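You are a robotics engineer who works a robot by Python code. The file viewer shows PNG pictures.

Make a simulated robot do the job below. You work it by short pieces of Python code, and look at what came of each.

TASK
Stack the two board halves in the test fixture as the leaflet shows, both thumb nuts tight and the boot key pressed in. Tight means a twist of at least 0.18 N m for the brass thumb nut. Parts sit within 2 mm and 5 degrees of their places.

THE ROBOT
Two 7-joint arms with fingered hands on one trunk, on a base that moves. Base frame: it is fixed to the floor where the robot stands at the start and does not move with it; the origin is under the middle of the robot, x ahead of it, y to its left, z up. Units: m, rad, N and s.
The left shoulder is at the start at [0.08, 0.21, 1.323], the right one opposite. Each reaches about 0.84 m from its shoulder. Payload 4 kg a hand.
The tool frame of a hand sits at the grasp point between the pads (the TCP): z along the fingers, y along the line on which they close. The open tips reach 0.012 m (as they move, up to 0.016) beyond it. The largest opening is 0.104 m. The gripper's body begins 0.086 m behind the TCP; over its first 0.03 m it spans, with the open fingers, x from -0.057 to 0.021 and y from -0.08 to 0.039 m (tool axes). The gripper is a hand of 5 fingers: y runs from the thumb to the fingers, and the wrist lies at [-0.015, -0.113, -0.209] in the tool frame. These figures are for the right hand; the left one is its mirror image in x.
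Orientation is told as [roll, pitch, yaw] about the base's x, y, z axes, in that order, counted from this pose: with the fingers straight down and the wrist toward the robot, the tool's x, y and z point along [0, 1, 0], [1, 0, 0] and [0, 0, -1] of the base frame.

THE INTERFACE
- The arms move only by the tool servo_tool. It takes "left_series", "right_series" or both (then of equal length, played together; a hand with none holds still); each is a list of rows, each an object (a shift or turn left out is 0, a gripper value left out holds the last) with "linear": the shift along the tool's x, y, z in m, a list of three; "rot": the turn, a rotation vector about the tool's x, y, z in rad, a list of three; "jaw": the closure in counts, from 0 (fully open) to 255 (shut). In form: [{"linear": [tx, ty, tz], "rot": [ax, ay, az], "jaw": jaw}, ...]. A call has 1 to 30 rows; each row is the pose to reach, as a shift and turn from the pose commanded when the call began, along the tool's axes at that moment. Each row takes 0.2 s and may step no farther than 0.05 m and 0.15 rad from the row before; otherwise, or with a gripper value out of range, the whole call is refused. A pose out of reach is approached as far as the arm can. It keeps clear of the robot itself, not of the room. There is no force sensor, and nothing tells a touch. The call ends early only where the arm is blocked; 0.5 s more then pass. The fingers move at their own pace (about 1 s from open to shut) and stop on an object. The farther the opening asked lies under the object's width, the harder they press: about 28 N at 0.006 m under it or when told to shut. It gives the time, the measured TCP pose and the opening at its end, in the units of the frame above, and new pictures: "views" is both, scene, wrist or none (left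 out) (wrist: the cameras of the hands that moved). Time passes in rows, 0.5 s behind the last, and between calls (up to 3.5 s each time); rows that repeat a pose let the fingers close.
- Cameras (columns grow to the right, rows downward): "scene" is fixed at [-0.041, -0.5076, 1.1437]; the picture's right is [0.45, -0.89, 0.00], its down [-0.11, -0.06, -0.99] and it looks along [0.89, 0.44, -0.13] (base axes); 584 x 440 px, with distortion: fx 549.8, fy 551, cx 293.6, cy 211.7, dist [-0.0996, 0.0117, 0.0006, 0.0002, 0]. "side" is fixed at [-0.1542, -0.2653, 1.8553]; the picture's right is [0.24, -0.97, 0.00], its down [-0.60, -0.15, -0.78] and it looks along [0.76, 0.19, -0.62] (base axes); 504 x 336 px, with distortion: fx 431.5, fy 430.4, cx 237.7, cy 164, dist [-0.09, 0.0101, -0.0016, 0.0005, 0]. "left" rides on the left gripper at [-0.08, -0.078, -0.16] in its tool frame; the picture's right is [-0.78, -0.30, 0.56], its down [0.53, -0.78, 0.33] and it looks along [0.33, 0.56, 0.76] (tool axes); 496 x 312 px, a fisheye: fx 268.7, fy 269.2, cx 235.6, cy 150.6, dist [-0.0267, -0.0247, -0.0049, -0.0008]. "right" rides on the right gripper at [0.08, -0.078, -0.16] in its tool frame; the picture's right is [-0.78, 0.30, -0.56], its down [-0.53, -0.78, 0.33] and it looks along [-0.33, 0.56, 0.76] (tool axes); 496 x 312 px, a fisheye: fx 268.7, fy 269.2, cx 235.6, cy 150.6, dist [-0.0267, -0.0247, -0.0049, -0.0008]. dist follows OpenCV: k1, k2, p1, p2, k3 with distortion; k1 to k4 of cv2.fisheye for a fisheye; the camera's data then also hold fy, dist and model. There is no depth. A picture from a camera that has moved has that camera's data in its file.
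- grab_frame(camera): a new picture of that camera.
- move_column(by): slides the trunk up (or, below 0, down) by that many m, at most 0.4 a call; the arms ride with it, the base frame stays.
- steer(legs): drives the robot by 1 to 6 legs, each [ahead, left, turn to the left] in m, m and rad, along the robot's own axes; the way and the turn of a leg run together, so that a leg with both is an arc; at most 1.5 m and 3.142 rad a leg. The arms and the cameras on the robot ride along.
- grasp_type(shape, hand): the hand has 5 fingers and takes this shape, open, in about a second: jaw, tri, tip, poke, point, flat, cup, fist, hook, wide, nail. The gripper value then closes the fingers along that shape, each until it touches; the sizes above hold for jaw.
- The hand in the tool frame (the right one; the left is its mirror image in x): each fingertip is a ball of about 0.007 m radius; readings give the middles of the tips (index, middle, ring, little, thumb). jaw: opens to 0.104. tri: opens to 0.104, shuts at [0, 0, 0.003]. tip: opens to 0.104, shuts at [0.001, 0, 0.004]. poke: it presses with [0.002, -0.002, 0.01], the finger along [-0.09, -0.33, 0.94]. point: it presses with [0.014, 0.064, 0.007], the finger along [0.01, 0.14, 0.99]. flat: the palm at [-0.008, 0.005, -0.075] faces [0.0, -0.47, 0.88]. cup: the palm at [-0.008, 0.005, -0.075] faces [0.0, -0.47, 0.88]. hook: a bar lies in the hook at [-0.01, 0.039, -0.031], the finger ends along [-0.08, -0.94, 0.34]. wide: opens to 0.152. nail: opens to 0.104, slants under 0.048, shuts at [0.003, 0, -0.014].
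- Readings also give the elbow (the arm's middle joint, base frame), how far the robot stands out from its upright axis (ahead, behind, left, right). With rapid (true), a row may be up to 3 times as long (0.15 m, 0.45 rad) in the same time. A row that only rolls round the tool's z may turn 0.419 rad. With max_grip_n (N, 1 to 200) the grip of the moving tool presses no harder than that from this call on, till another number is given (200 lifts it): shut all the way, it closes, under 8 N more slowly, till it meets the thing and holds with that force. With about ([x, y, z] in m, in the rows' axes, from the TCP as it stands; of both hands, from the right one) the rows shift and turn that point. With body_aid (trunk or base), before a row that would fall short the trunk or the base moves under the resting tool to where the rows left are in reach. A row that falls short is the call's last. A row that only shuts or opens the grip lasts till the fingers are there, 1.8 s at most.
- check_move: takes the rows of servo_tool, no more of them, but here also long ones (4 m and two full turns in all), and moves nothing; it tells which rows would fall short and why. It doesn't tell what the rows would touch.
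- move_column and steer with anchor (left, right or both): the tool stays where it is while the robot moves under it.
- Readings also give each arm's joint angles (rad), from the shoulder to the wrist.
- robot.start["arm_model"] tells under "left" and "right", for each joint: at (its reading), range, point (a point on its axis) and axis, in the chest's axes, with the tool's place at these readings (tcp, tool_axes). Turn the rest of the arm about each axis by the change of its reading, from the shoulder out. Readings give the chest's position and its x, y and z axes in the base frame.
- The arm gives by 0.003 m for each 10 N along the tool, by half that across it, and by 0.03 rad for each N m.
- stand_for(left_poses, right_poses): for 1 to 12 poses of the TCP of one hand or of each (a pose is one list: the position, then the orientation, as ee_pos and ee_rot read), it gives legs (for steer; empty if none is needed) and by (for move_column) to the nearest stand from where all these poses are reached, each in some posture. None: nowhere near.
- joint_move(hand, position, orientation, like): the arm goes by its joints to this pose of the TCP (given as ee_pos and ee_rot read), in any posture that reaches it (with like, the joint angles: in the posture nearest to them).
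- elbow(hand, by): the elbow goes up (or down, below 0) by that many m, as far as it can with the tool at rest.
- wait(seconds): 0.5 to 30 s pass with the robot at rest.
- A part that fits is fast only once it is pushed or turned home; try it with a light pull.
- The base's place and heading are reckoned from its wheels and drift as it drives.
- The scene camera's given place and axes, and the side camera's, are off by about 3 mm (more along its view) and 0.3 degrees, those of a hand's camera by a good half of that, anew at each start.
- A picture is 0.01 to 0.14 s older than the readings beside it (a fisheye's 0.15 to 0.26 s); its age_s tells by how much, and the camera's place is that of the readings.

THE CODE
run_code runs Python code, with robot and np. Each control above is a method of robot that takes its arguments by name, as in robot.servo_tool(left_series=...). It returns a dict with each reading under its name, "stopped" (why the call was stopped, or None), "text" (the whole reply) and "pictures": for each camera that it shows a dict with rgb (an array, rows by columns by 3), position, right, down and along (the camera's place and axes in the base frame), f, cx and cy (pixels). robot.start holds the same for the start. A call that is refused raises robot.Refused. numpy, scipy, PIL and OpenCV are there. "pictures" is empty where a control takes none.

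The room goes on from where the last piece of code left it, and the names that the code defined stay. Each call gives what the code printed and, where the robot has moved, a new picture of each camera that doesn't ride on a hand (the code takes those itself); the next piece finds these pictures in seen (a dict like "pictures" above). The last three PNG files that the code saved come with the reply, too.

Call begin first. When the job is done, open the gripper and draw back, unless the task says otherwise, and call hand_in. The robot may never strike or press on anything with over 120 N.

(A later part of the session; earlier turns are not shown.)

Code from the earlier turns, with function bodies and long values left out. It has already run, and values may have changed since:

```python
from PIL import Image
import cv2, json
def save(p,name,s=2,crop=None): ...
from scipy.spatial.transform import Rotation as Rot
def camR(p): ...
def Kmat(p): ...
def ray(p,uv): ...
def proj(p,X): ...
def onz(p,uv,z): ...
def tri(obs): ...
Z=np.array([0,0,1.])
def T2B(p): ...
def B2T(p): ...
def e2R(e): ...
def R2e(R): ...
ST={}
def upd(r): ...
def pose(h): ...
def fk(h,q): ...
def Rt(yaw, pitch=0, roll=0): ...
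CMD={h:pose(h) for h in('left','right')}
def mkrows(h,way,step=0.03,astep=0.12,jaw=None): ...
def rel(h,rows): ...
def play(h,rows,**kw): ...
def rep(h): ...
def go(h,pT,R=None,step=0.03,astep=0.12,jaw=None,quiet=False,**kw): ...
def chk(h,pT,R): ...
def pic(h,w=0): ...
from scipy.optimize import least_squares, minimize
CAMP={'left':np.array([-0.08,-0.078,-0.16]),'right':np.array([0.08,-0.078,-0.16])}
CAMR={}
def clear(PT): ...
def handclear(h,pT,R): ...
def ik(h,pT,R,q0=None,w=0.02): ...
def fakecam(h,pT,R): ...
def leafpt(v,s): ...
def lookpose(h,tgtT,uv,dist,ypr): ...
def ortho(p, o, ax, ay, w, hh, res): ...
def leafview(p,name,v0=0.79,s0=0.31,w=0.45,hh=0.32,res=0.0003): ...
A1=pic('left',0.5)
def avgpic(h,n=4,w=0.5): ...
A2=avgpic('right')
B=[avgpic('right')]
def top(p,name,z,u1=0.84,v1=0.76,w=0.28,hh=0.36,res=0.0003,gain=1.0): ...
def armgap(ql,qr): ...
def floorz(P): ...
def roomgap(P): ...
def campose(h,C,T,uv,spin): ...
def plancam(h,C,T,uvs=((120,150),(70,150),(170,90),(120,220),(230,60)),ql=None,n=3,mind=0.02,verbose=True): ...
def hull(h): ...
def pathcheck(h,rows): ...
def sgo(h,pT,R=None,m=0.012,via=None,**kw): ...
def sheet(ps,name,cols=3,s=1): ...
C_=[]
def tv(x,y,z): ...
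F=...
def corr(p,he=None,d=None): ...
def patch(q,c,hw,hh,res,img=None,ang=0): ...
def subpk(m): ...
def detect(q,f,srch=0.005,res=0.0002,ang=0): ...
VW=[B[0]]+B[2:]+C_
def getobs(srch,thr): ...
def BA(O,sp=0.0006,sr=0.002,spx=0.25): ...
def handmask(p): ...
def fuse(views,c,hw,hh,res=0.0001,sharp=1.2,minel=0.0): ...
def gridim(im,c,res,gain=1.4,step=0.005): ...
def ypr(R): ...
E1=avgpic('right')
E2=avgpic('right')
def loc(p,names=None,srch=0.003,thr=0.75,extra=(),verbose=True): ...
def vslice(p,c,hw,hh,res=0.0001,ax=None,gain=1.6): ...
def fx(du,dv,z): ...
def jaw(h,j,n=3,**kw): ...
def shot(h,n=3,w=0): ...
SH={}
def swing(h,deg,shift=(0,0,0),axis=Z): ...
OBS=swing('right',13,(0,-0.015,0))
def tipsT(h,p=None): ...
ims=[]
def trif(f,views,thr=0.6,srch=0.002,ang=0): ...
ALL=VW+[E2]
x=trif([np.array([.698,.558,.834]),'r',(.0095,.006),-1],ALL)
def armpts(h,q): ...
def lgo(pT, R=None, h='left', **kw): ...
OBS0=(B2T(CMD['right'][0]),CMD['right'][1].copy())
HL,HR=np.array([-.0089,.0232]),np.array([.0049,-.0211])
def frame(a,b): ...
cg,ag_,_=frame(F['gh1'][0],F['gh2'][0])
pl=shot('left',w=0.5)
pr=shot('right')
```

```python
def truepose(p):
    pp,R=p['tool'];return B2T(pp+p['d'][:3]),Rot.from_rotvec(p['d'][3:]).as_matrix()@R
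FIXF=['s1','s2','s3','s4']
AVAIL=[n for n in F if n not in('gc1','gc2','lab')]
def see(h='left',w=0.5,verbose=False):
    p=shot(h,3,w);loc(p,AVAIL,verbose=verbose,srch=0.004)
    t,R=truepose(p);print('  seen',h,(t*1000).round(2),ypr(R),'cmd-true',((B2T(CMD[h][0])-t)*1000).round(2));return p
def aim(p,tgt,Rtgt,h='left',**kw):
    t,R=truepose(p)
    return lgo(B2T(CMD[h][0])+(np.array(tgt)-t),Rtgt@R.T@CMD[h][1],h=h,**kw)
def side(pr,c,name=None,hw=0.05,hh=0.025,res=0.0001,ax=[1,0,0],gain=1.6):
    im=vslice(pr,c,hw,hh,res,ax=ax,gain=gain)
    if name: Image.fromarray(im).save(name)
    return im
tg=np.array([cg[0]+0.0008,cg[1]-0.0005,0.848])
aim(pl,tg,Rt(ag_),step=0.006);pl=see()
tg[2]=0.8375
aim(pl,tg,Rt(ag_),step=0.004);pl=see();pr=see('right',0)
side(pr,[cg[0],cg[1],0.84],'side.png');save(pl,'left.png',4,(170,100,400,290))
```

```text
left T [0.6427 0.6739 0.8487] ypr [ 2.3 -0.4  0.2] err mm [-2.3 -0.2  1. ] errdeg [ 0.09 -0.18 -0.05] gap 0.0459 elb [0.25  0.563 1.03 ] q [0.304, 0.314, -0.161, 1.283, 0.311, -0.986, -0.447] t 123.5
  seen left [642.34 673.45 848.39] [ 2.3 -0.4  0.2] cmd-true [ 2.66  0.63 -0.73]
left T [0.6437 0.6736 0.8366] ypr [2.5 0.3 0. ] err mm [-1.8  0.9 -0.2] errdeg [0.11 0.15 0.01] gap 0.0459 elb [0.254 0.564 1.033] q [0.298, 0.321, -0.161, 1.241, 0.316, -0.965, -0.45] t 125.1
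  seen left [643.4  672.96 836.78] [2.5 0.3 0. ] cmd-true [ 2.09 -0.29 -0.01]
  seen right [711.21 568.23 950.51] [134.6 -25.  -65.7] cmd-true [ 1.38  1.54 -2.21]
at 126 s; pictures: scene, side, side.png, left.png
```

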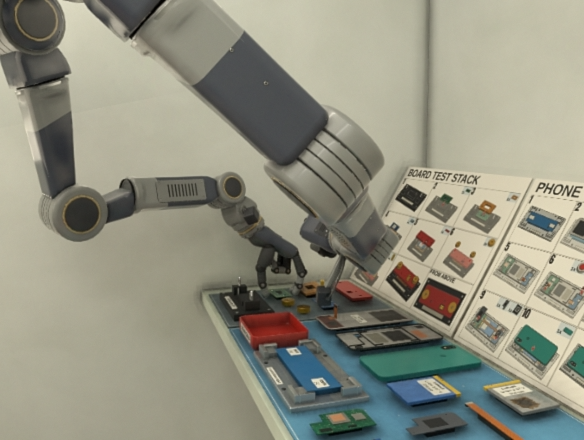

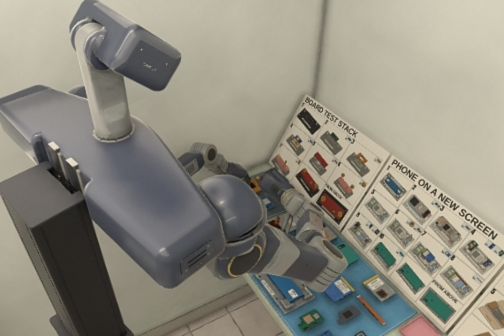

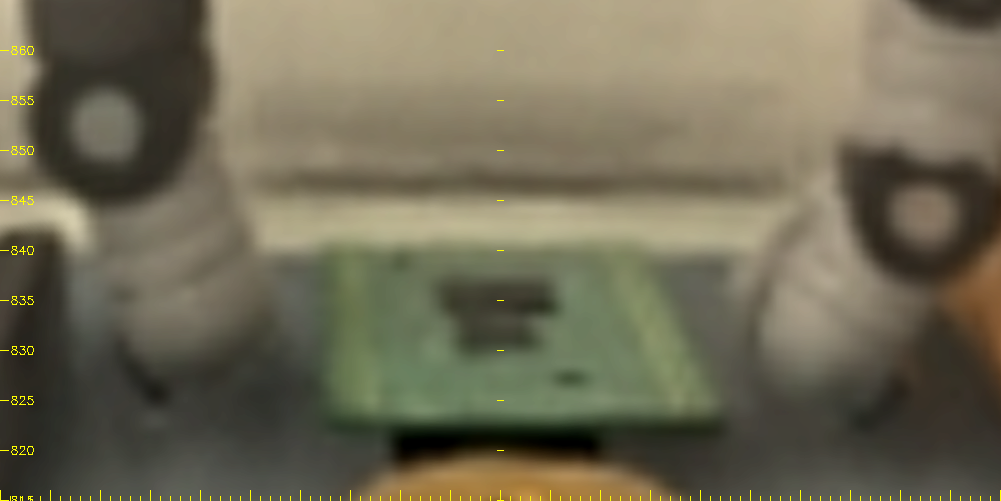

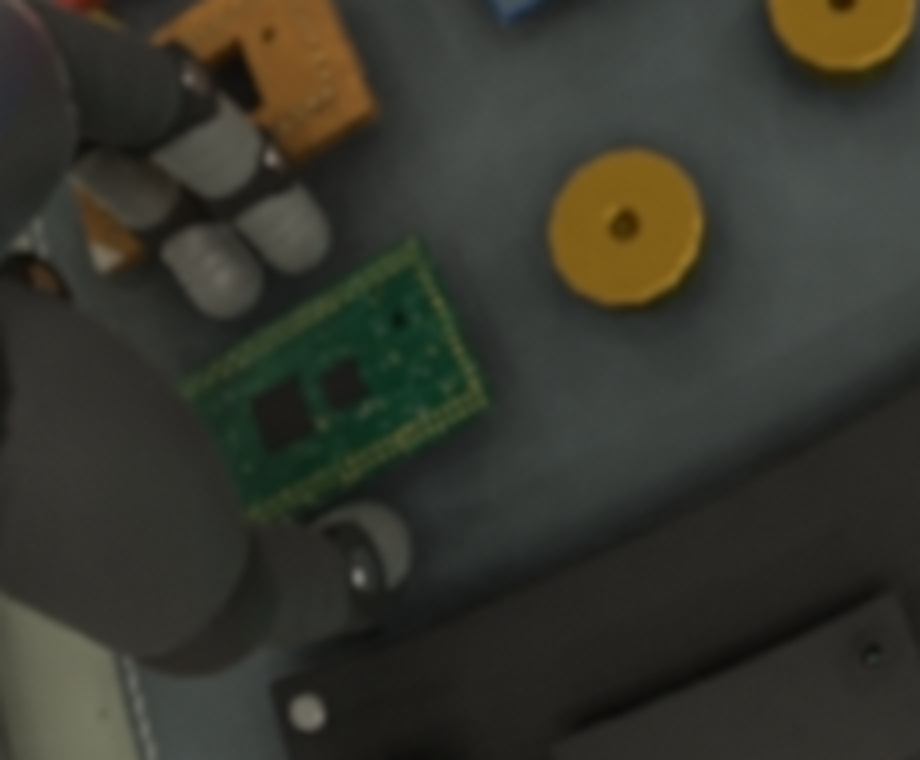

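```python
print(ST['left_fingertips'],ST['left_finger_gap'])
def tipsTrue(p):
    t,R=truepose(p);return t+B2T(p['tips']@R.T)
print(tipsTrue(pl)[[0,1,4]])
def drawtips(pc,tips,c,hw=0.05,hh=0.025,res=0.0001,gain=2.0):
    im=vslice(pc,c,hw,hh,res,ax=[1,0,0],gain=gain);cc=B2T(corr(pc)['position'])
    for t in tips:
        k=(c[1]-cc[1])/(t[1]-cc[1]);t2=cc+(t-cc)*k
        cv2.circle(im,(int((hw+t2[0]-c[0])/res),int((hh-(t2[2]-c[2]))/res)),int(0.0075*k/res),(255,0,0),1)
    return im
a=drawtips(pr,tipsTrue(pl)[[0,1,4]],np.array([cg[0],cg[1],0.84]))
im=cv2.resize(pl['rgb'][140:270,170:330],None,fx=6,fy=6,interpolation=cv2.INTER_CUBIC);im=np.clip(im*1.8,0,255).astype(np.uint8);q=corr(pl)
for t in tipsTrue(pl)[[0,1,4]]:
    uv=(proj(q,T2B(t))-[170,140]+.5)*6-.5;r_=6*269*0.0075/np.linalg.norm(T2B(t)-q['position']);cv2.circle(im,(int(uv[0]),int(uv[1])),int(r_),(255,0,0),1)
Image.fromarray(a).save('side.png');Image.fromarray(im).save('left.png')
```

```text
[[-0.0079, 0.03, 0.004], [0.0086, 0.0296, 0.0043], [0.0249, -0.0074, -0.0548], [0.0363, -0.0075, -0.0618], [0.0006, -0.0307, 0.0036]] 0.0459
[[0.6737 0.6664 0.8326]
 [0.6726 0.6829 0.8323]
 [0.6127 0.6722 0.8334]]
at 126 s; pictures: side.png, left.png
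```

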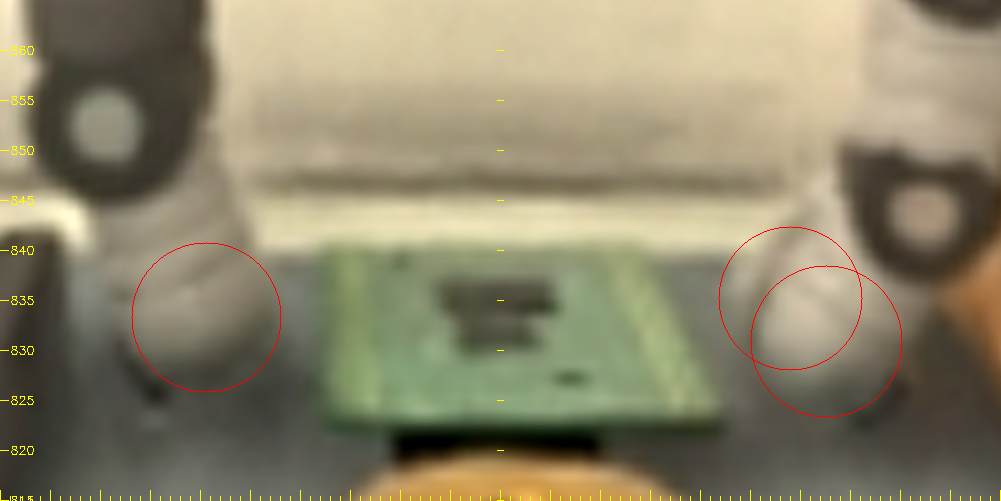

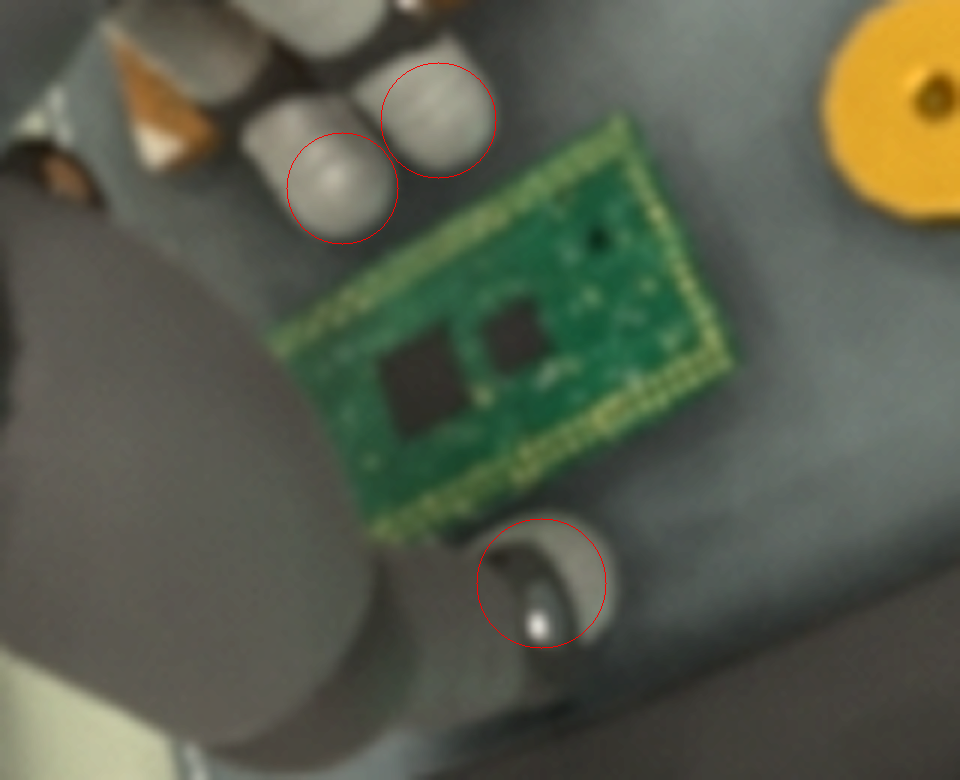

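```python
def zoomL(pl,s=4,box=(170,140,330,270),gain=1.8,tips=True):
    im=cv2.resize(pl['rgb'][box[1]:box[3],box[0]:box[2]],None,fx=s,fy=s,interpolation=cv2.INTER_CUBIC);im=np.clip(im*gain,0,255).astype(np.uint8);q=corr(pl)
    if tips:
      for t in tipsTrue(pl)[[0,1,4]]:
        uv=(proj(q,T2B(t))-box[:2]+.5)*s-.5;r_=s*269*0.0075/np.linalg.norm(T2B(t)-q['position']);cv2.circle(im,(int(uv[0]),int(uv[1])),int(r_),(255,0,0),1)
    return im
def nudge(d,h='left',**kw): return lgo(B2T(CMD[h][0])+np.array(d)/1000,h=h,**kw)
pa=pl
nudge([0,0,3]);pl=see();pr2=see('right',0);print(ST['left_fingertips'])
sheet([zoomL(pa),zoomL(pl),zoomL(SH['tri'][1]),drawtips(pr2,tipsTrue(pl)[[0,1,4]],np.array([cg[0],cg[1],0.84]),res=0.00015)],'sheet.png',2)
```

```text
left T [0.6436 0.6722 0.8385] ypr [ 2.3  0.4 -0.1] err mm [-1.9 -0.5 -1.3] errdeg [ 0.05  0.21 -0.16] gap 0.046 elb [0.252 0.567 1.032] q [0.297, 0.323, -0.161, 1.248, 0.312, -0.972, -0.445] t 126.1
  seen left [644.12 671.74 839.52] [ 2.3  0.4 -0. ] cmd-true [1.37 0.94 0.25]
  seen right [711.24 568.29 950.45] [134.6 -25.  -65.7] cmd-true [ 1.34  1.48 -2.15]
[[-0.0079, 0.03, 0.004], [0.0086, 0.0296, 0.0043], [0.0249, -0.0074, -0.0548], [0.0363, -0.0075, -0.0618], [0.0006, -0.0307, 0.0036]]
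at 127 s; pictures: scene, side, sheet.png
```

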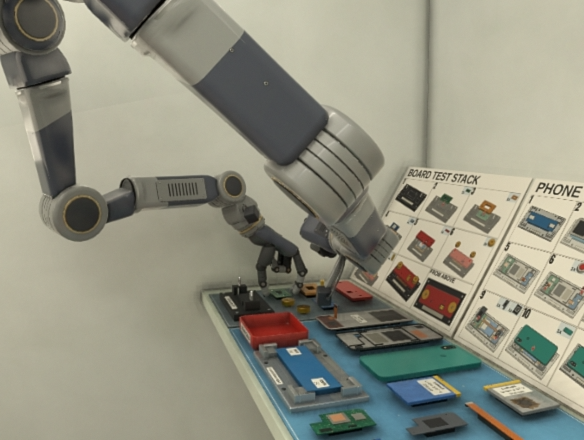

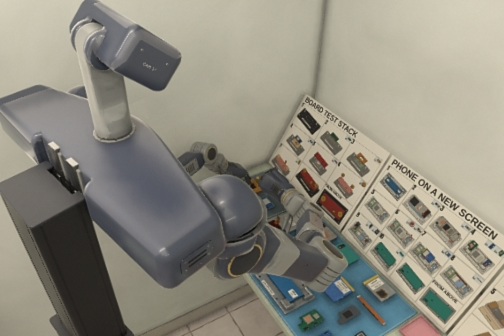

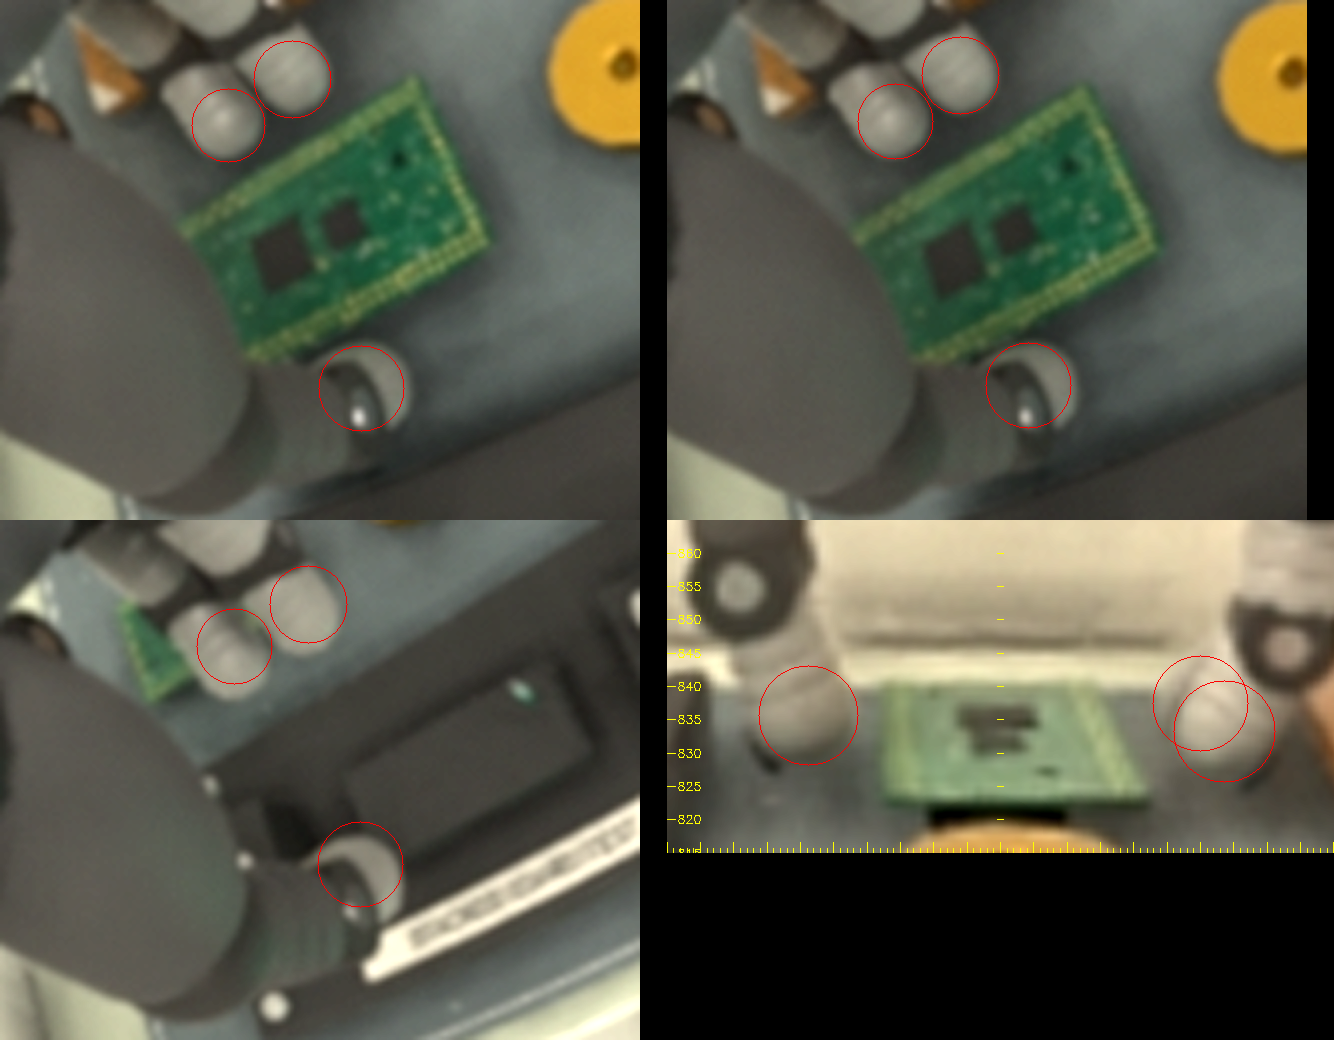

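```python
for h,ps in(('left',C_+[SH['tri'][1],pa,pl,A1]),('right',B+[E1,E2,A2,pr])):
    P=np.array([p['tool'][1].T@(p['position']-p['tool'][0]) for p in ps]);Rs=Rot.from_matrix([p['tool'][1].T@camR(p) for p in ps])
    print(h,P.mean(0)*1000,P.std(0)*1000,np.degrees((Rs*Rs.mean().inv()).as_rotvec().std(0)));print(Rs.mean().as_matrix().T)
    CAMR[h]=Rs.mean().as_matrix()
def camtool(p):
    R=camR(p)@CAMR[p['h']].T;U_,_,Vt=np.linalg.svd(R);R=U_@Vt
    return p['position']-R@CAMP[p['h']],R
def truepose(p):
    pp,R=camtool(p);Rd=Rot.from_rotvec(p['d'][3:]).as_matrix();tp=p['tool'][0]
    return B2T(tp+Rd@(pp-tp)+p['d'][:3]),Rd@R
for p in(SH['tri'][1],pa,pl): print(truepose(p)[0]*1000,ypr(truepose(p)[1]),B2T(p['tool'][0])*1000,B2T(camtool(p)[0])*1000)
sheet([zoomL(pa),zoomL(pl),zoomL(SH['tri'][1]),drawtips(pr2,tipsTrue(pl)[[0,1,4]],np.array([cg[0],cg[1],0.84]),res=0.00015)],'sheet.png',2)
```

```text
left [ -79.9377  -77.6469 -159.9382] [0.7817 0.6284 0.8214] [0.0741 0.0756 0.0832]
[[-0.7764 -0.296   0.5564]
 [ 0.5347 -0.7767  0.333 ]
 [ 0.3336  0.556   0.7613]]
right [  80.1114  -78.2388 -159.897 ] [0.7867 0.7237 0.8778] [0.0708 0.0916 0.1344]
[[-0.7764  0.2958 -0.5565]
 [-0.5344 -0.777   0.3327]
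 [-0.334   0.5557  0.7613]]
[555.7084 629.8391 899.6786] [0.2 0.  0.1] [555.6298 629.6428 900.3   ] [554.7377 631.4395 899.4986]
[643.9776 672.4494 837.0222] [ 2.5  0.3 -0.1] [643.7604 673.5433 836.6   ] [644.3334 673.0305 836.8432]
[644.3974 671.8873 839.1041] [ 2.5  0.4 -0.1] [643.6387 672.4096 838.7   ] [643.911  672.5571 838.2842]
at 127 s; pictures: sheet.png
```

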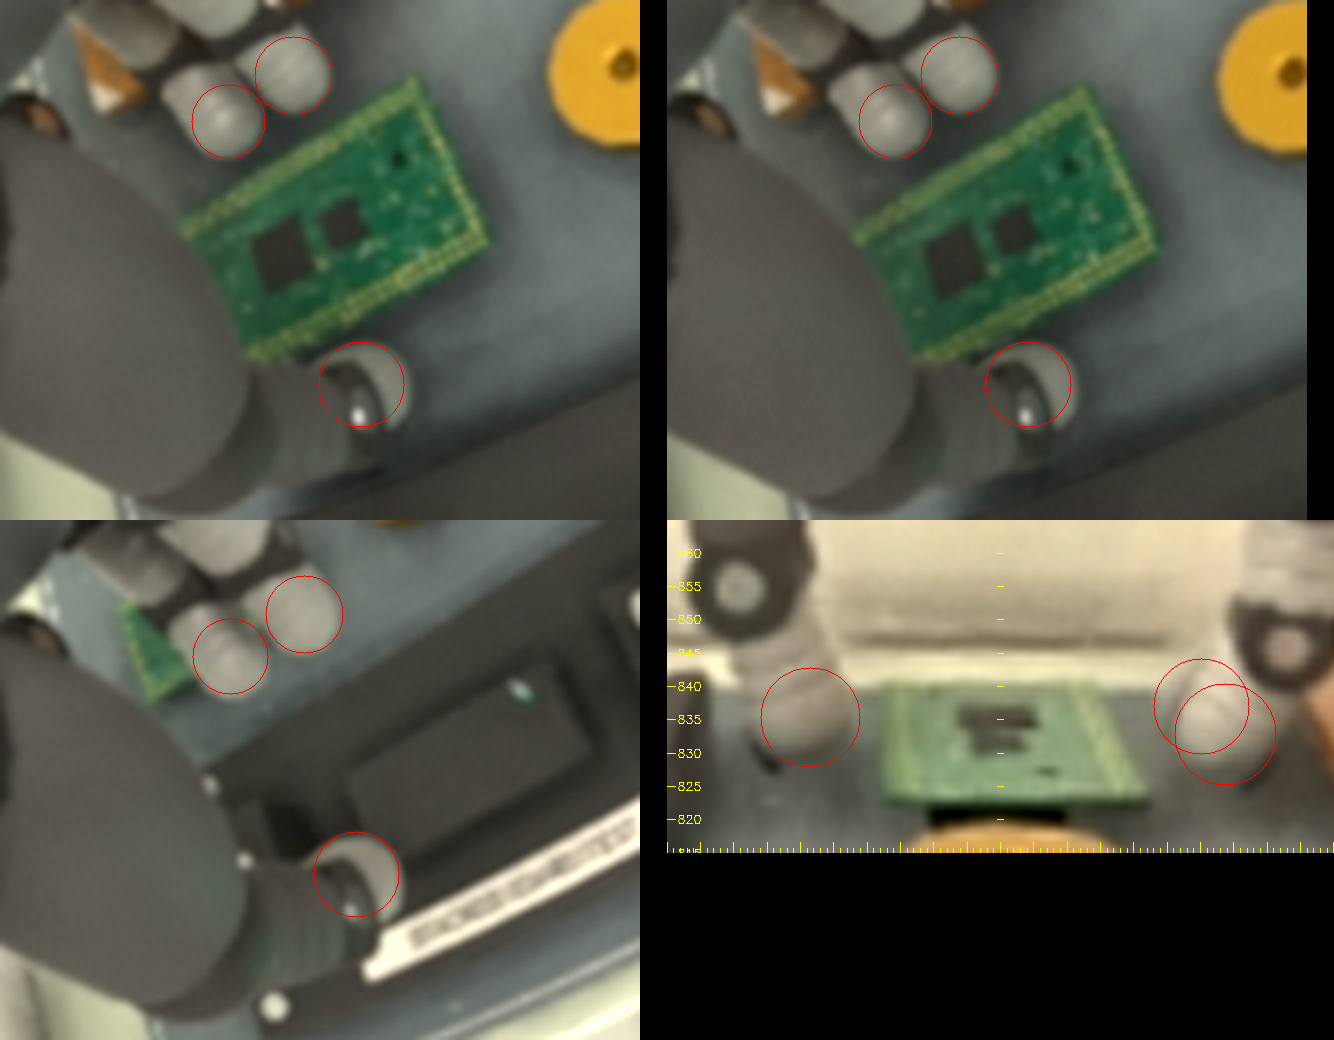

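```python
def servo(tgt,Rtgt,tol=0.00035,n=4,h='left',p=None,**kw):
    p=see(h) if p is None else p
    for i in range(n):
        t,R=truepose(p)
        if np.abs(t-tgt).max()<tol and np.degrees(Rot.from_matrix(R@Rtgt.T).magnitude())<0.45: break
        aim(p,tgt,Rtgt,h,**dict(dict(step=0.004),**kw));p=see(h)
    return p
tg=np.array([0.6431,0.673,0.8361])
pl=servo(tg,Rt(ag_),p=pl,tol=0.0005)
G0=pl
jaw('left',255,n=8,max_grip_n=6)
pl=see();pr=see('right',0);G1=pl
sheet([zoomL(G0),zoomL(pl),drawtips(pr,tipsTrue(pl)[[0,1,4]],np.array([cg[0],cg[1],0.84]),hw=0.04,res=0.000125)],'sheet.png',2)
```

```text
left T [0.643  0.6738 0.8373] ypr [ 2.5 -0.3  0.1] err mm [-1.2  0.   0.5] errdeg [ 0.06 -0.12  0.09] gap 0.046 elb [0.251 0.562 1.03 ] q [0.302, 0.314, -0.159, 1.248, 0.318, -0.955, -0.457] t 127.2
  seen left [643.61 673.4  836.99] [ 2.5 -0.2  0.1] cmd-true [ 0.59  0.39 -0.23]
left T [0.6422 0.6731 0.8364] ypr [ 2.5 -0.2 -0.3] err mm [-1.5 -0.3  0.5] errdeg [-0.22 -0.3   0.14] gap 0.046 elb [0.251 0.562 1.03 ] q [0.304, 0.314, -0.157, 1.244, 0.326, -0.958, -0.461] t 128.3
  seen left [642.63 672.99 835.99] [ 2.5 -0.1 -0.3] cmd-true [ 1.06  0.4  -0.12]
left jaw 255 gap 0.0209 [[-0.0095, 0.0143, 0.0033], [0.0088, 0.0157, 0.003], [0.0247, -0.0052, -0.0647], [0.0368, -0.0051, -0.0701], [-0.0005, -0.0162, 0.0017]]
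  seen left [642.57 673.02 836.67] [ 2.4 -0.1 -0.3] cmd-true [ 1.12  0.37 -0.8 ]
  seen right [710.76 568.27 950.21] [134.6 -25.  -65.8] cmd-true [ 1.83  1.51 -1.91]
at 132 s; pictures: scene, side, sheet.png
```

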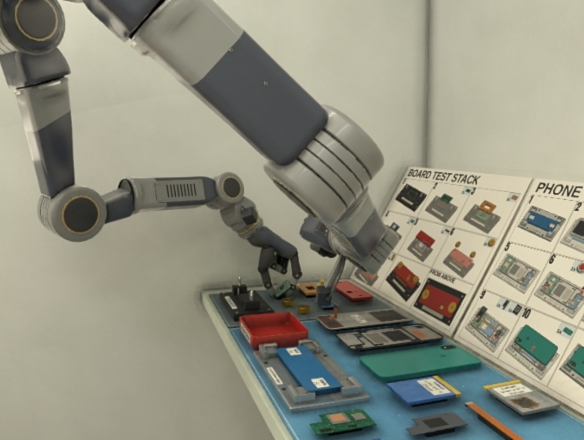

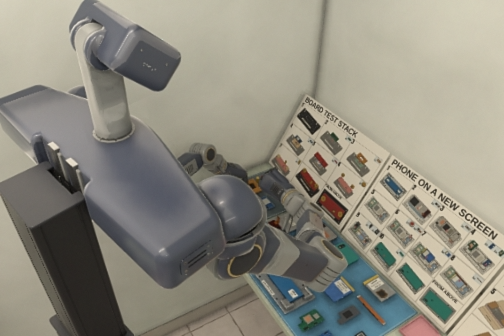

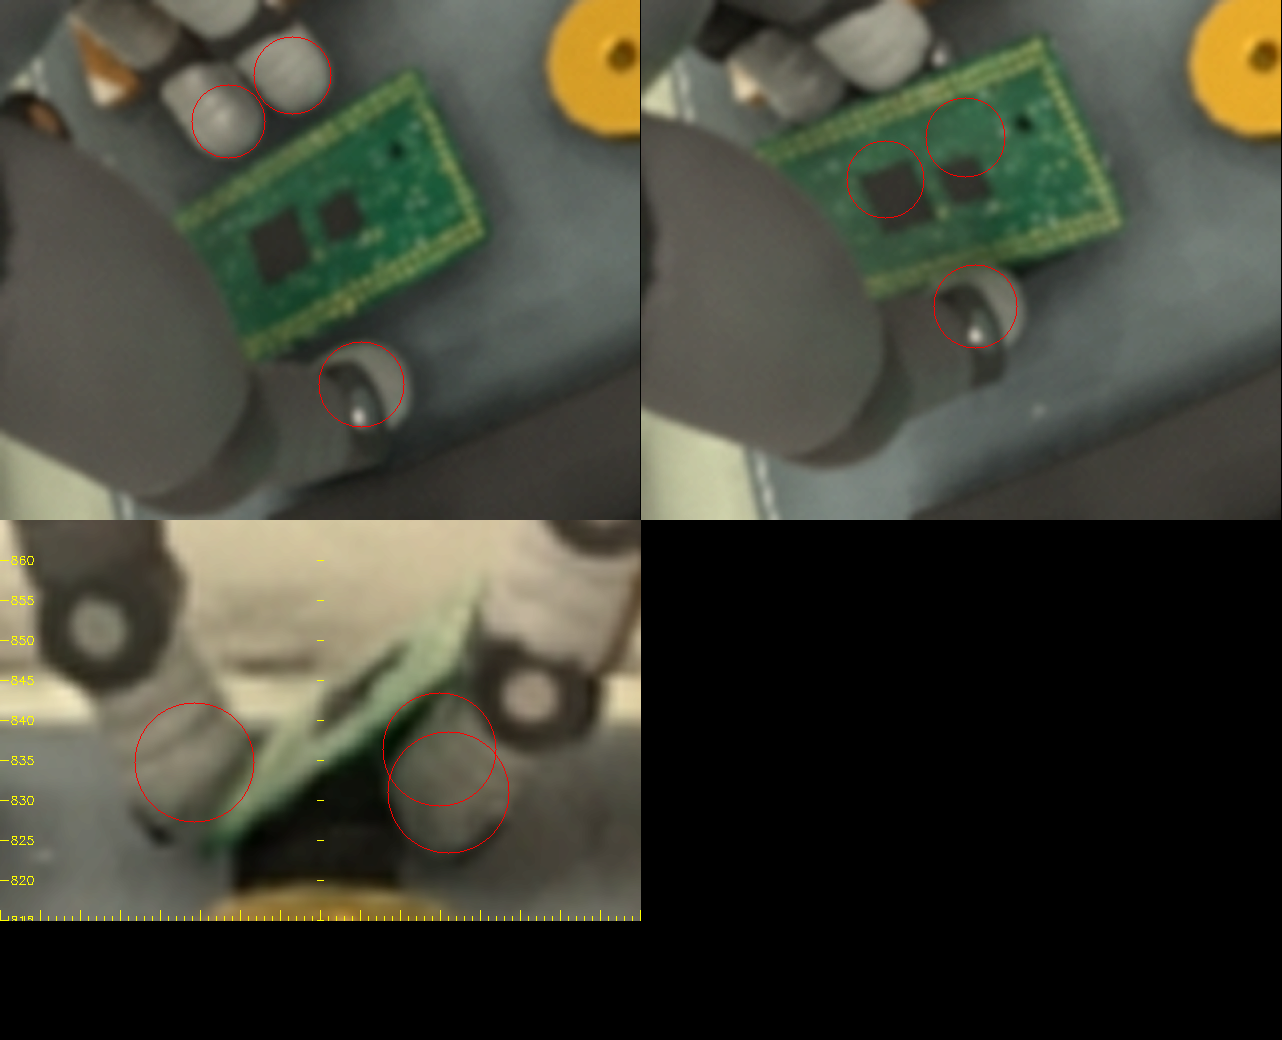

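```python
ims=[]
for j in(190,175,160,140):
    jaw('left',j,n=2);pr=shot('right');pr['d']=np.zeros(6);ims.append(side(pr,[cg[0],cg[1],0.84],hw=0.045,res=0.000125))
pl=see()
sheet(ims+[zoomL(G0),zoomL(pl)],'sheet.png',2)
```

```text
left jaw 190 gap 0.0271 [[-0.0093, 0.0196, 0.0043], [0.0087, 0.0203, 0.0028], [0.0249, -0.0057, -0.0575], [0.0373, -0.0082, -0.0653], [0.0002, -0.0216, 0.0022]]
left jaw 175 gap 0.0306 [[-0.0094, 0.0231, 0.0043], [0.0086, 0.0231, 0.004], [0.0257, -0.0062, -0.0557], [0.0358, -0.0074, -0.0618], [-0.0004, -0.0235, 0.003]]
left jaw 160 gap 0.0366 [[-0.0094, 0.0264, 0.0039], [0.0088, 0.0258, 0.0041], [0.0257, -0.0062, -0.0557], [0.0358, -0.0074, -0.0618], [0.0001, -0.027, 0.0027]]
left jaw 140 gap 0.045 [[-0.0097, 0.0305, 0.0039], [0.0078, 0.0306, 0.0032], [0.0257, -0.0062, -0.0557], [0.0358, -0.0074, -0.0618], [0.0, -0.0311, 0.0032]]
  seen left [642.65 673.07 835.79] [ 2.5 -0.1 -0.3] cmd-true [1.04 0.32 0.08]
at 137 s; pictures: scene, side, sheet.png
```

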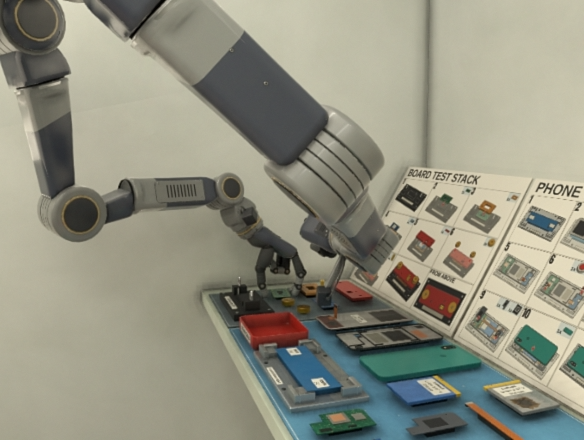

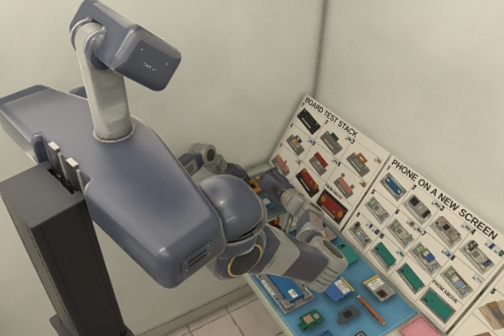

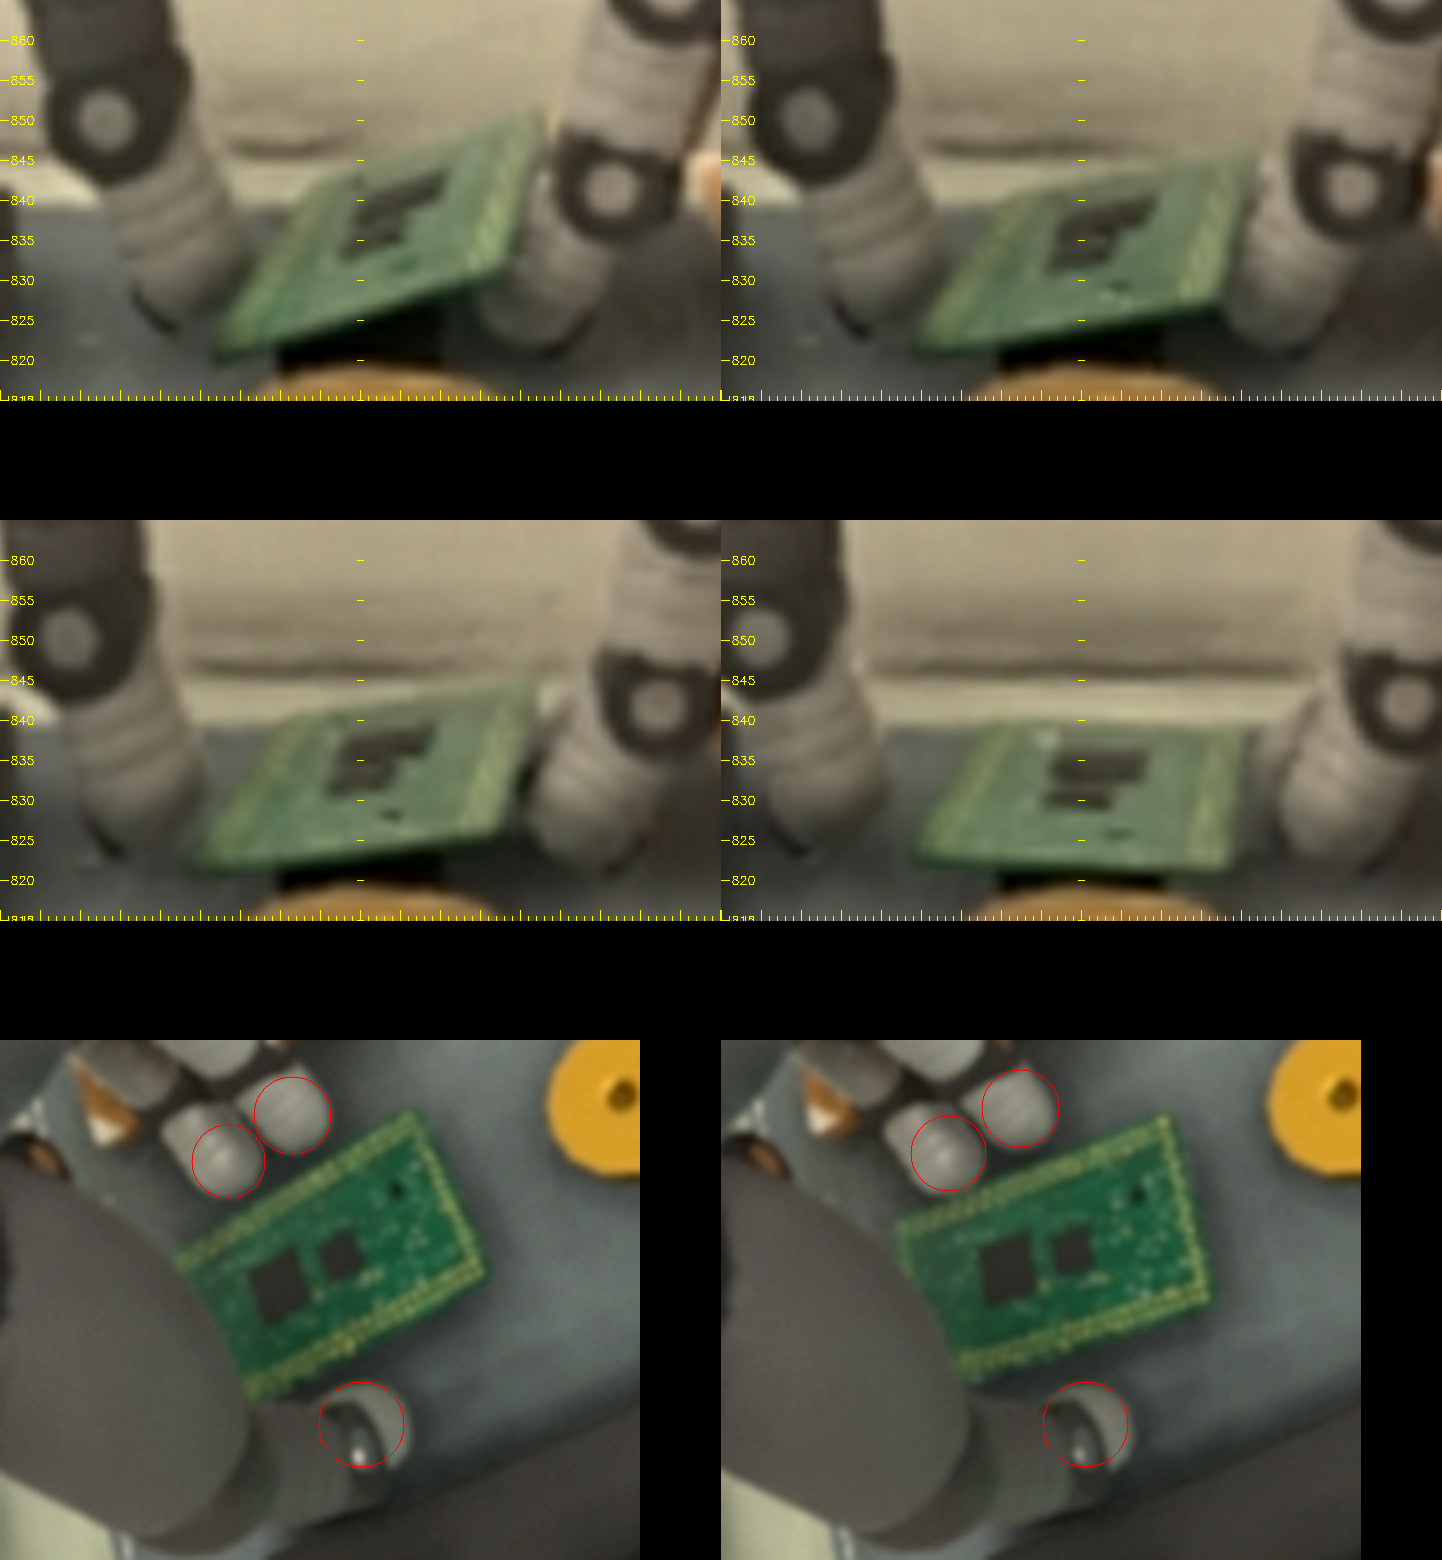

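```python
jaw('left',120,n=2)
nudge([0,0,70],step=0.01)
for n in('gh1','gh2'): AVAIL.remove(n)
lgo([0.575,0.62,0.92],Rt(0))
upd(robot.grasp_type(shape='nail',hand='left'));jaw('left',150)
print(B2T(corr(pr)['position']))
for v in(0.58,0.55,0.52,0.50):
    q,e,_=ik('left',[0.58,v,0.90],Rt(0));print(v,armgap(q,ST['right_joint angles']),proj(corr(pr),T2B([[0.53,v,0.91],[0.58,v,0.91],[0.63,v,0.91]])))
```

```text
left jaw 120 gap 0.0537 [[-0.0098, 0.0333, 0.0045], [0.0084, 0.0349, 0.0037], [0.0257, -0.0062, -0.0557], [0.0358, -0.0074, -0.0618], [-0.0007, -0.035, 0.0025]]
left T [0.6412 0.6725 0.9047] ypr [ 2.5 -0.1 -0.2] err mm [-2.5 -0.9 -1.2] errdeg [-0.11 -0.13  0.19] gap 0.0541 elb [0.259 0.568 1.036] q [0.304, 0.349, -0.154, 1.435, 0.295, -1.175, -0.389] t 139.1
left T [0.5729 0.6198 0.921 ] ypr [0.2 0.2 0. ] err mm [-2.1 -0.2  1. ] errdeg [-0.    0.23  0.22] gap 0.0541 elb [0.2   0.533 1.022] q [0.295, 0.105, -0.169, 1.773, 0.253, -1.274, -0.377] t 140.7
left jaw 150 gap 0.0423 [[-0.0013, 0.0285, -0.0136], [0.0087, -0.0029, -0.0467], [0.0257, -0.0062, -0.0557], [0.0361, -0.0082, -0.063], [-0.0012, -0.0301, -0.014]]
[0.6313 0.3946 0.9113]
0.58 0.004110976075604195 [[182.467  -46.0426]
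 [175.7897  12.6127]
 [171.7097  82.7205]]
0.55 -0.0050290988731433 [[185.1096 -64.7348]
 [176.5923  -0.1642]
 [171.3524  82.3471]]
0.52 -0.0016258477133251487 [[189.1552 -87.9128]
 [177.9585 -18.0754]
 [170.8241  81.7952]]
0.5 -0.008184716737042727 [[ 193.1091 -105.9161]
 [ 179.4777  -34.4296]
 [ 170.305    81.2529]]
at 144 s; pictures: scene, side
```

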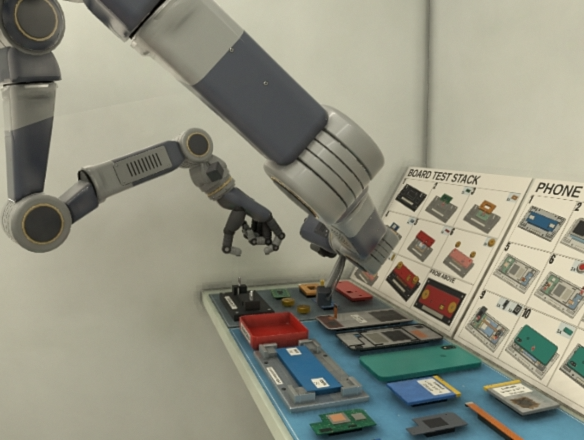

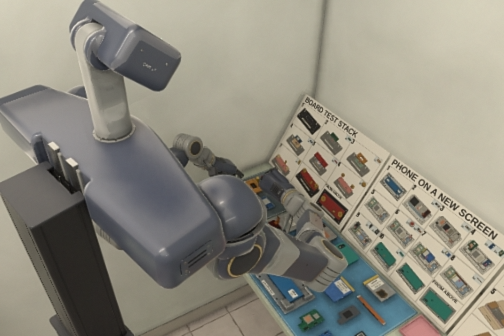

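```python
OBSG=(B2T(CMD['right'][0]),CMD['right'][1].copy())
sgo('right',[0.62,0.33,1.02],Rt(40,0,0),via=[([0.72,0.50,1.0],Rt(120,-15,-55))],m=-0.005)
pr=shot('right');q=corr(pr);out=[]
for uv in((100,150),(150,100),(200,70),(120,220),(260,50),(60,150)):
  d=ray(q,uv)
  for dist in(0.08,0.11):
    for sg in(1,-1):
      for sp in np.radians(np.arange(0,360,20)):
        R=Rot.from_rotvec(d*sp).as_matrix()@Rot.align_vectors([d*sg],[[1,0,0]])[0].as_matrix()
        pT=B2T(q['position']+d*dist-R@[0,0,-0.01])
        W=B2T(T2B(pT)+R@np.array([0,-0.113,-0.209]))
        if np.linalg.norm(W-[0.19,0.52,1.32])>0.58: continue
        qq,e,el=ik('left',pT,R)
        if e>0.01: continue
        g=armgap(qq,ST['right_joint angles']);g2=roomgap(armpts('left',qq)).min()
        if g>0.02 and g2>0.03: out.append((np.linalg.norm(qq-ST['left_joint angles'])+10*dist,pT,R,qq,uv,dist,sg,g,g2))
out.sort(key=lambda x:x[0])
for o in out[:6]: print(o[0],o[1],ypr(o[2]),o[3].round(2),o[4:])
```

```text
right T [0.6192 0.3301 1.0213] ypr [39.8 -0.1 -0.1] err mm [-0.8  0.1  1.3] errdeg [-0.05 -0.12 -0.19] gap 0.0959 elb [ 0.528 -0.053  1.232] q [0.827, 1.26, -1.756, 2.011, 0.714, -1.105, 0.909] t 147.8
2.1435862061852085 [0.5175 0.3597 1.1043] [ 23.8 -11.3 -74.1] [ 0.36 -0.58 -0.47  2.19  1.08 -0.73 -0.09] ((60, 150), 0.08, 1, np.float64(0.02448799969108069), np.float64(0.20028451032037958))
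2.2213070710759126 [0.516  0.3687 1.0755] [  4.5  -5.3 -71.3] [ 0.33 -0.26 -0.32  2.03  1.18 -1.18  0.05] ((60, 150), 0.11, 1, np.float64(0.022918073433140493), np.float64(0.15805747475337156))
2.4662294215484826 [0.5194 0.3695 1.076 ] [ 23.8 -11.3 -74.1] [ 0.44 -0.59 -0.44  2.1   1.21 -0.79 -0.26] ((60, 150), 0.11, 1, np.float64(0.03218080733027702), np.float64(0.17199453854645003))
2.643260891316258 [0.5203 0.3616 1.1051] [ 43.8 -16.  -78.9] [-0.06 -0.64 -0.5   2.11  0.71  0.1   0.23] ((60, 150), 0.08, 1, np.float64(0.03804145294363044), np.float64(0.19270586996543765))
2.679444499368851 [0.5313 0.357  1.1066] [ 37.2 -19.9 -84.5] [ 0.81 -0.88 -0.63  2.02  1.53 -0.86 -0.85] ((100, 150), 0.08, 1, np.float64(0.02345970532278839), np.float64(0.18534485157902275))
2.696089642733676 [0.5477 0.3646 1.1158] [ 32.4 -34.3 -84.5] [ 0.88 -0.68 -0.69  1.91  1.63 -1.   -0.98] ((150, 100), 0.08, 1, np.float64(0.02089357909730853), np.float64(0.19297133175482067))
at 148 s; pictures: scene, side
```

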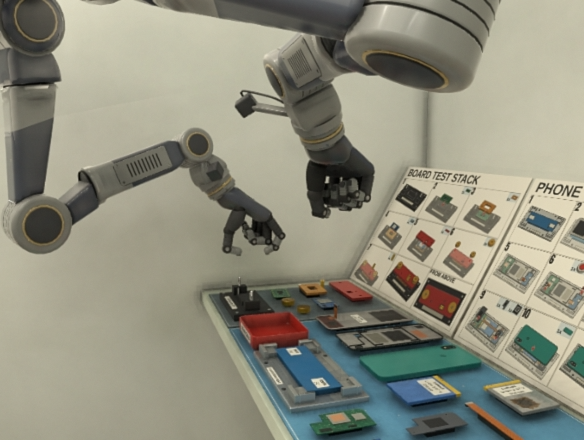

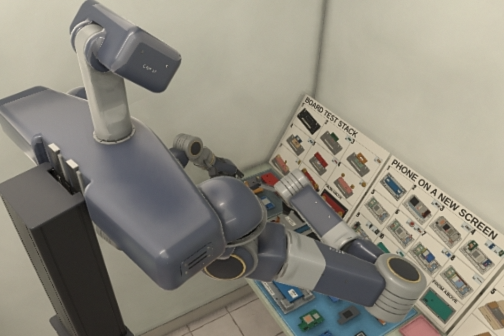

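```python
sgo('right',[0.70,0.33,1.02],Rt(40,0,0))
Rn=Rt(8,-6,-72);pn=np.array([0.596,0.3687,1.082])
lgo([0.575,0.60,1.03],Rt(0,0,-20))
lgo([0.575,0.52,1.07],Rt(4,-3,-50))
lgo(pn,Rn,m=0.01)
def toolslice(pc,pw,c=(0,0,-0.015),hw=0.065,hh=0.025,res=0.0001,gain=1.5):
    pp,R=camtool(pw);q=corr(pc,None,np.zeros(6));nx=int(hw/res);ny=int(hh/res)
    G=np.array(c)+(np.arange(-nx,nx+1)*res)[None,:,None]*np.array([0,1,0])+(np.arange(-ny,ny+1)*res)[:,None,None]*np.array([0,0,1])
    uv=proj(q,pp+G.reshape(-1,3)@R.T).reshape(2*ny+1,2*nx+1,2).astype(np.float32)
    im=np.clip(cv2.remap(pc['rgb'],uv[...,0],uv[...,1],cv2.INTER_CUBIC)*gain,0,255).astype(np.uint8)
    for z in np.arange(-0.04,0.02,0.005):
        y=int(round(ny+(z-c[2])/res));cv2.line(im,(nx-8,y),(nx+8,y),(255,255,0),1);cv2.putText(im,'%d'%round(z*1000),(nx+10,y+4),0,.4,(255,255,0),1)
    for k in range(-int(hw*1000),int(hw*1000)+1):
        x=int(round(nx+k*.001/res));cv2.line(im,(x,2*ny-(14 if k%10==0 else 8 if k%5==0 else 4)),(x,2*ny),(255,255,0),1)
    for t in pw['tips'][[0,4]]: cv2.circle(im,(int(nx+t[1]/res),int(ny+(t[2]-c[2])/res)),int(0.007/res),(255,0,0),1)
    return im
ims=[]
for j in(140,155,175):
    jaw('left',j);pr=shot('right',w=0.5);pl=shot('left',1);ims.append(toolslice(pr,pl))
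sheet(ims,'sheet.png',1);save(pr,'right.png',2)
```

```text
right T [0.6992 0.331  1.0209] ypr [40.   0.  -0.1] err mm [-0.8  1.   0.9] errdeg [-0.04 -0.04 -0.02] gap 0.0959 elb [ 0.539 -0.041  1.246] q [0.773, 1.3, -1.684, 1.73, 0.894, -0.97, 0.681] t 149.0
left T [0.5729 0.5985 1.0312] ypr [ -0.1  -0.1 -19.9] err mm [-2.1 -1.5  1.2] errdeg [ 0.12 -0.06 -0.07] gap 0.0426 elb [0.253 0.57  1.033] q [0.38, 0.335, -0.112, 1.857, 0.611, -1.684, -0.18] t 150.7
left T [0.5731 0.5192 1.0702] ypr [  4.2  -3.  -50. ] err mm [-1.9 -0.8  0.2] errdeg [-0.02 -0.04  0.17] gap 0.0426 elb [0.223 0.542 1.025] q [0.319, 0.209, -0.016, 1.869, 0.993, -1.571, 0.075] t 152.4
left T [0.5944 0.3674 1.0824] ypr [  8.1  -6.1 -71.8] err mm [-1.6 -1.3  0.4] errdeg [ 0.22 -0.04  0.15] gap 0.0426 elb [0.163 0.519 1.022] q [0.059, -0.017, -0.195, 1.857, 1.131, -0.969, 0.194] t 154.5
left jaw 140 gap 0.0463 [[-0.0011, 0.0297, -0.0139], [0.0091, -0.0043, -0.047], [0.0257, -0.0062, -0.0557], [0.0367, -0.0078, -0.0628], [-0.0005, -0.0311, -0.0145]]
left jaw 155 gap 0.0411 [[-0.0017, 0.0268, -0.0136], [0.0091, -0.0043, -0.047], [0.0246, -0.0072, -0.055], [0.0368, -0.0083, -0.0625], [-0.0017, -0.0284, -0.0154]]
left jaw 175 gap 0.0323 [[-0.0023, 0.0217, -0.0131], [0.0091, -0.0043, -0.047], [0.0246, -0.0072, -0.055], [0.0358, -0.0078, -0.0624], [-0.0027, -0.0245, -0.0153]]
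at 159 s; pictures: scene, side, sheet.png, right.png
```

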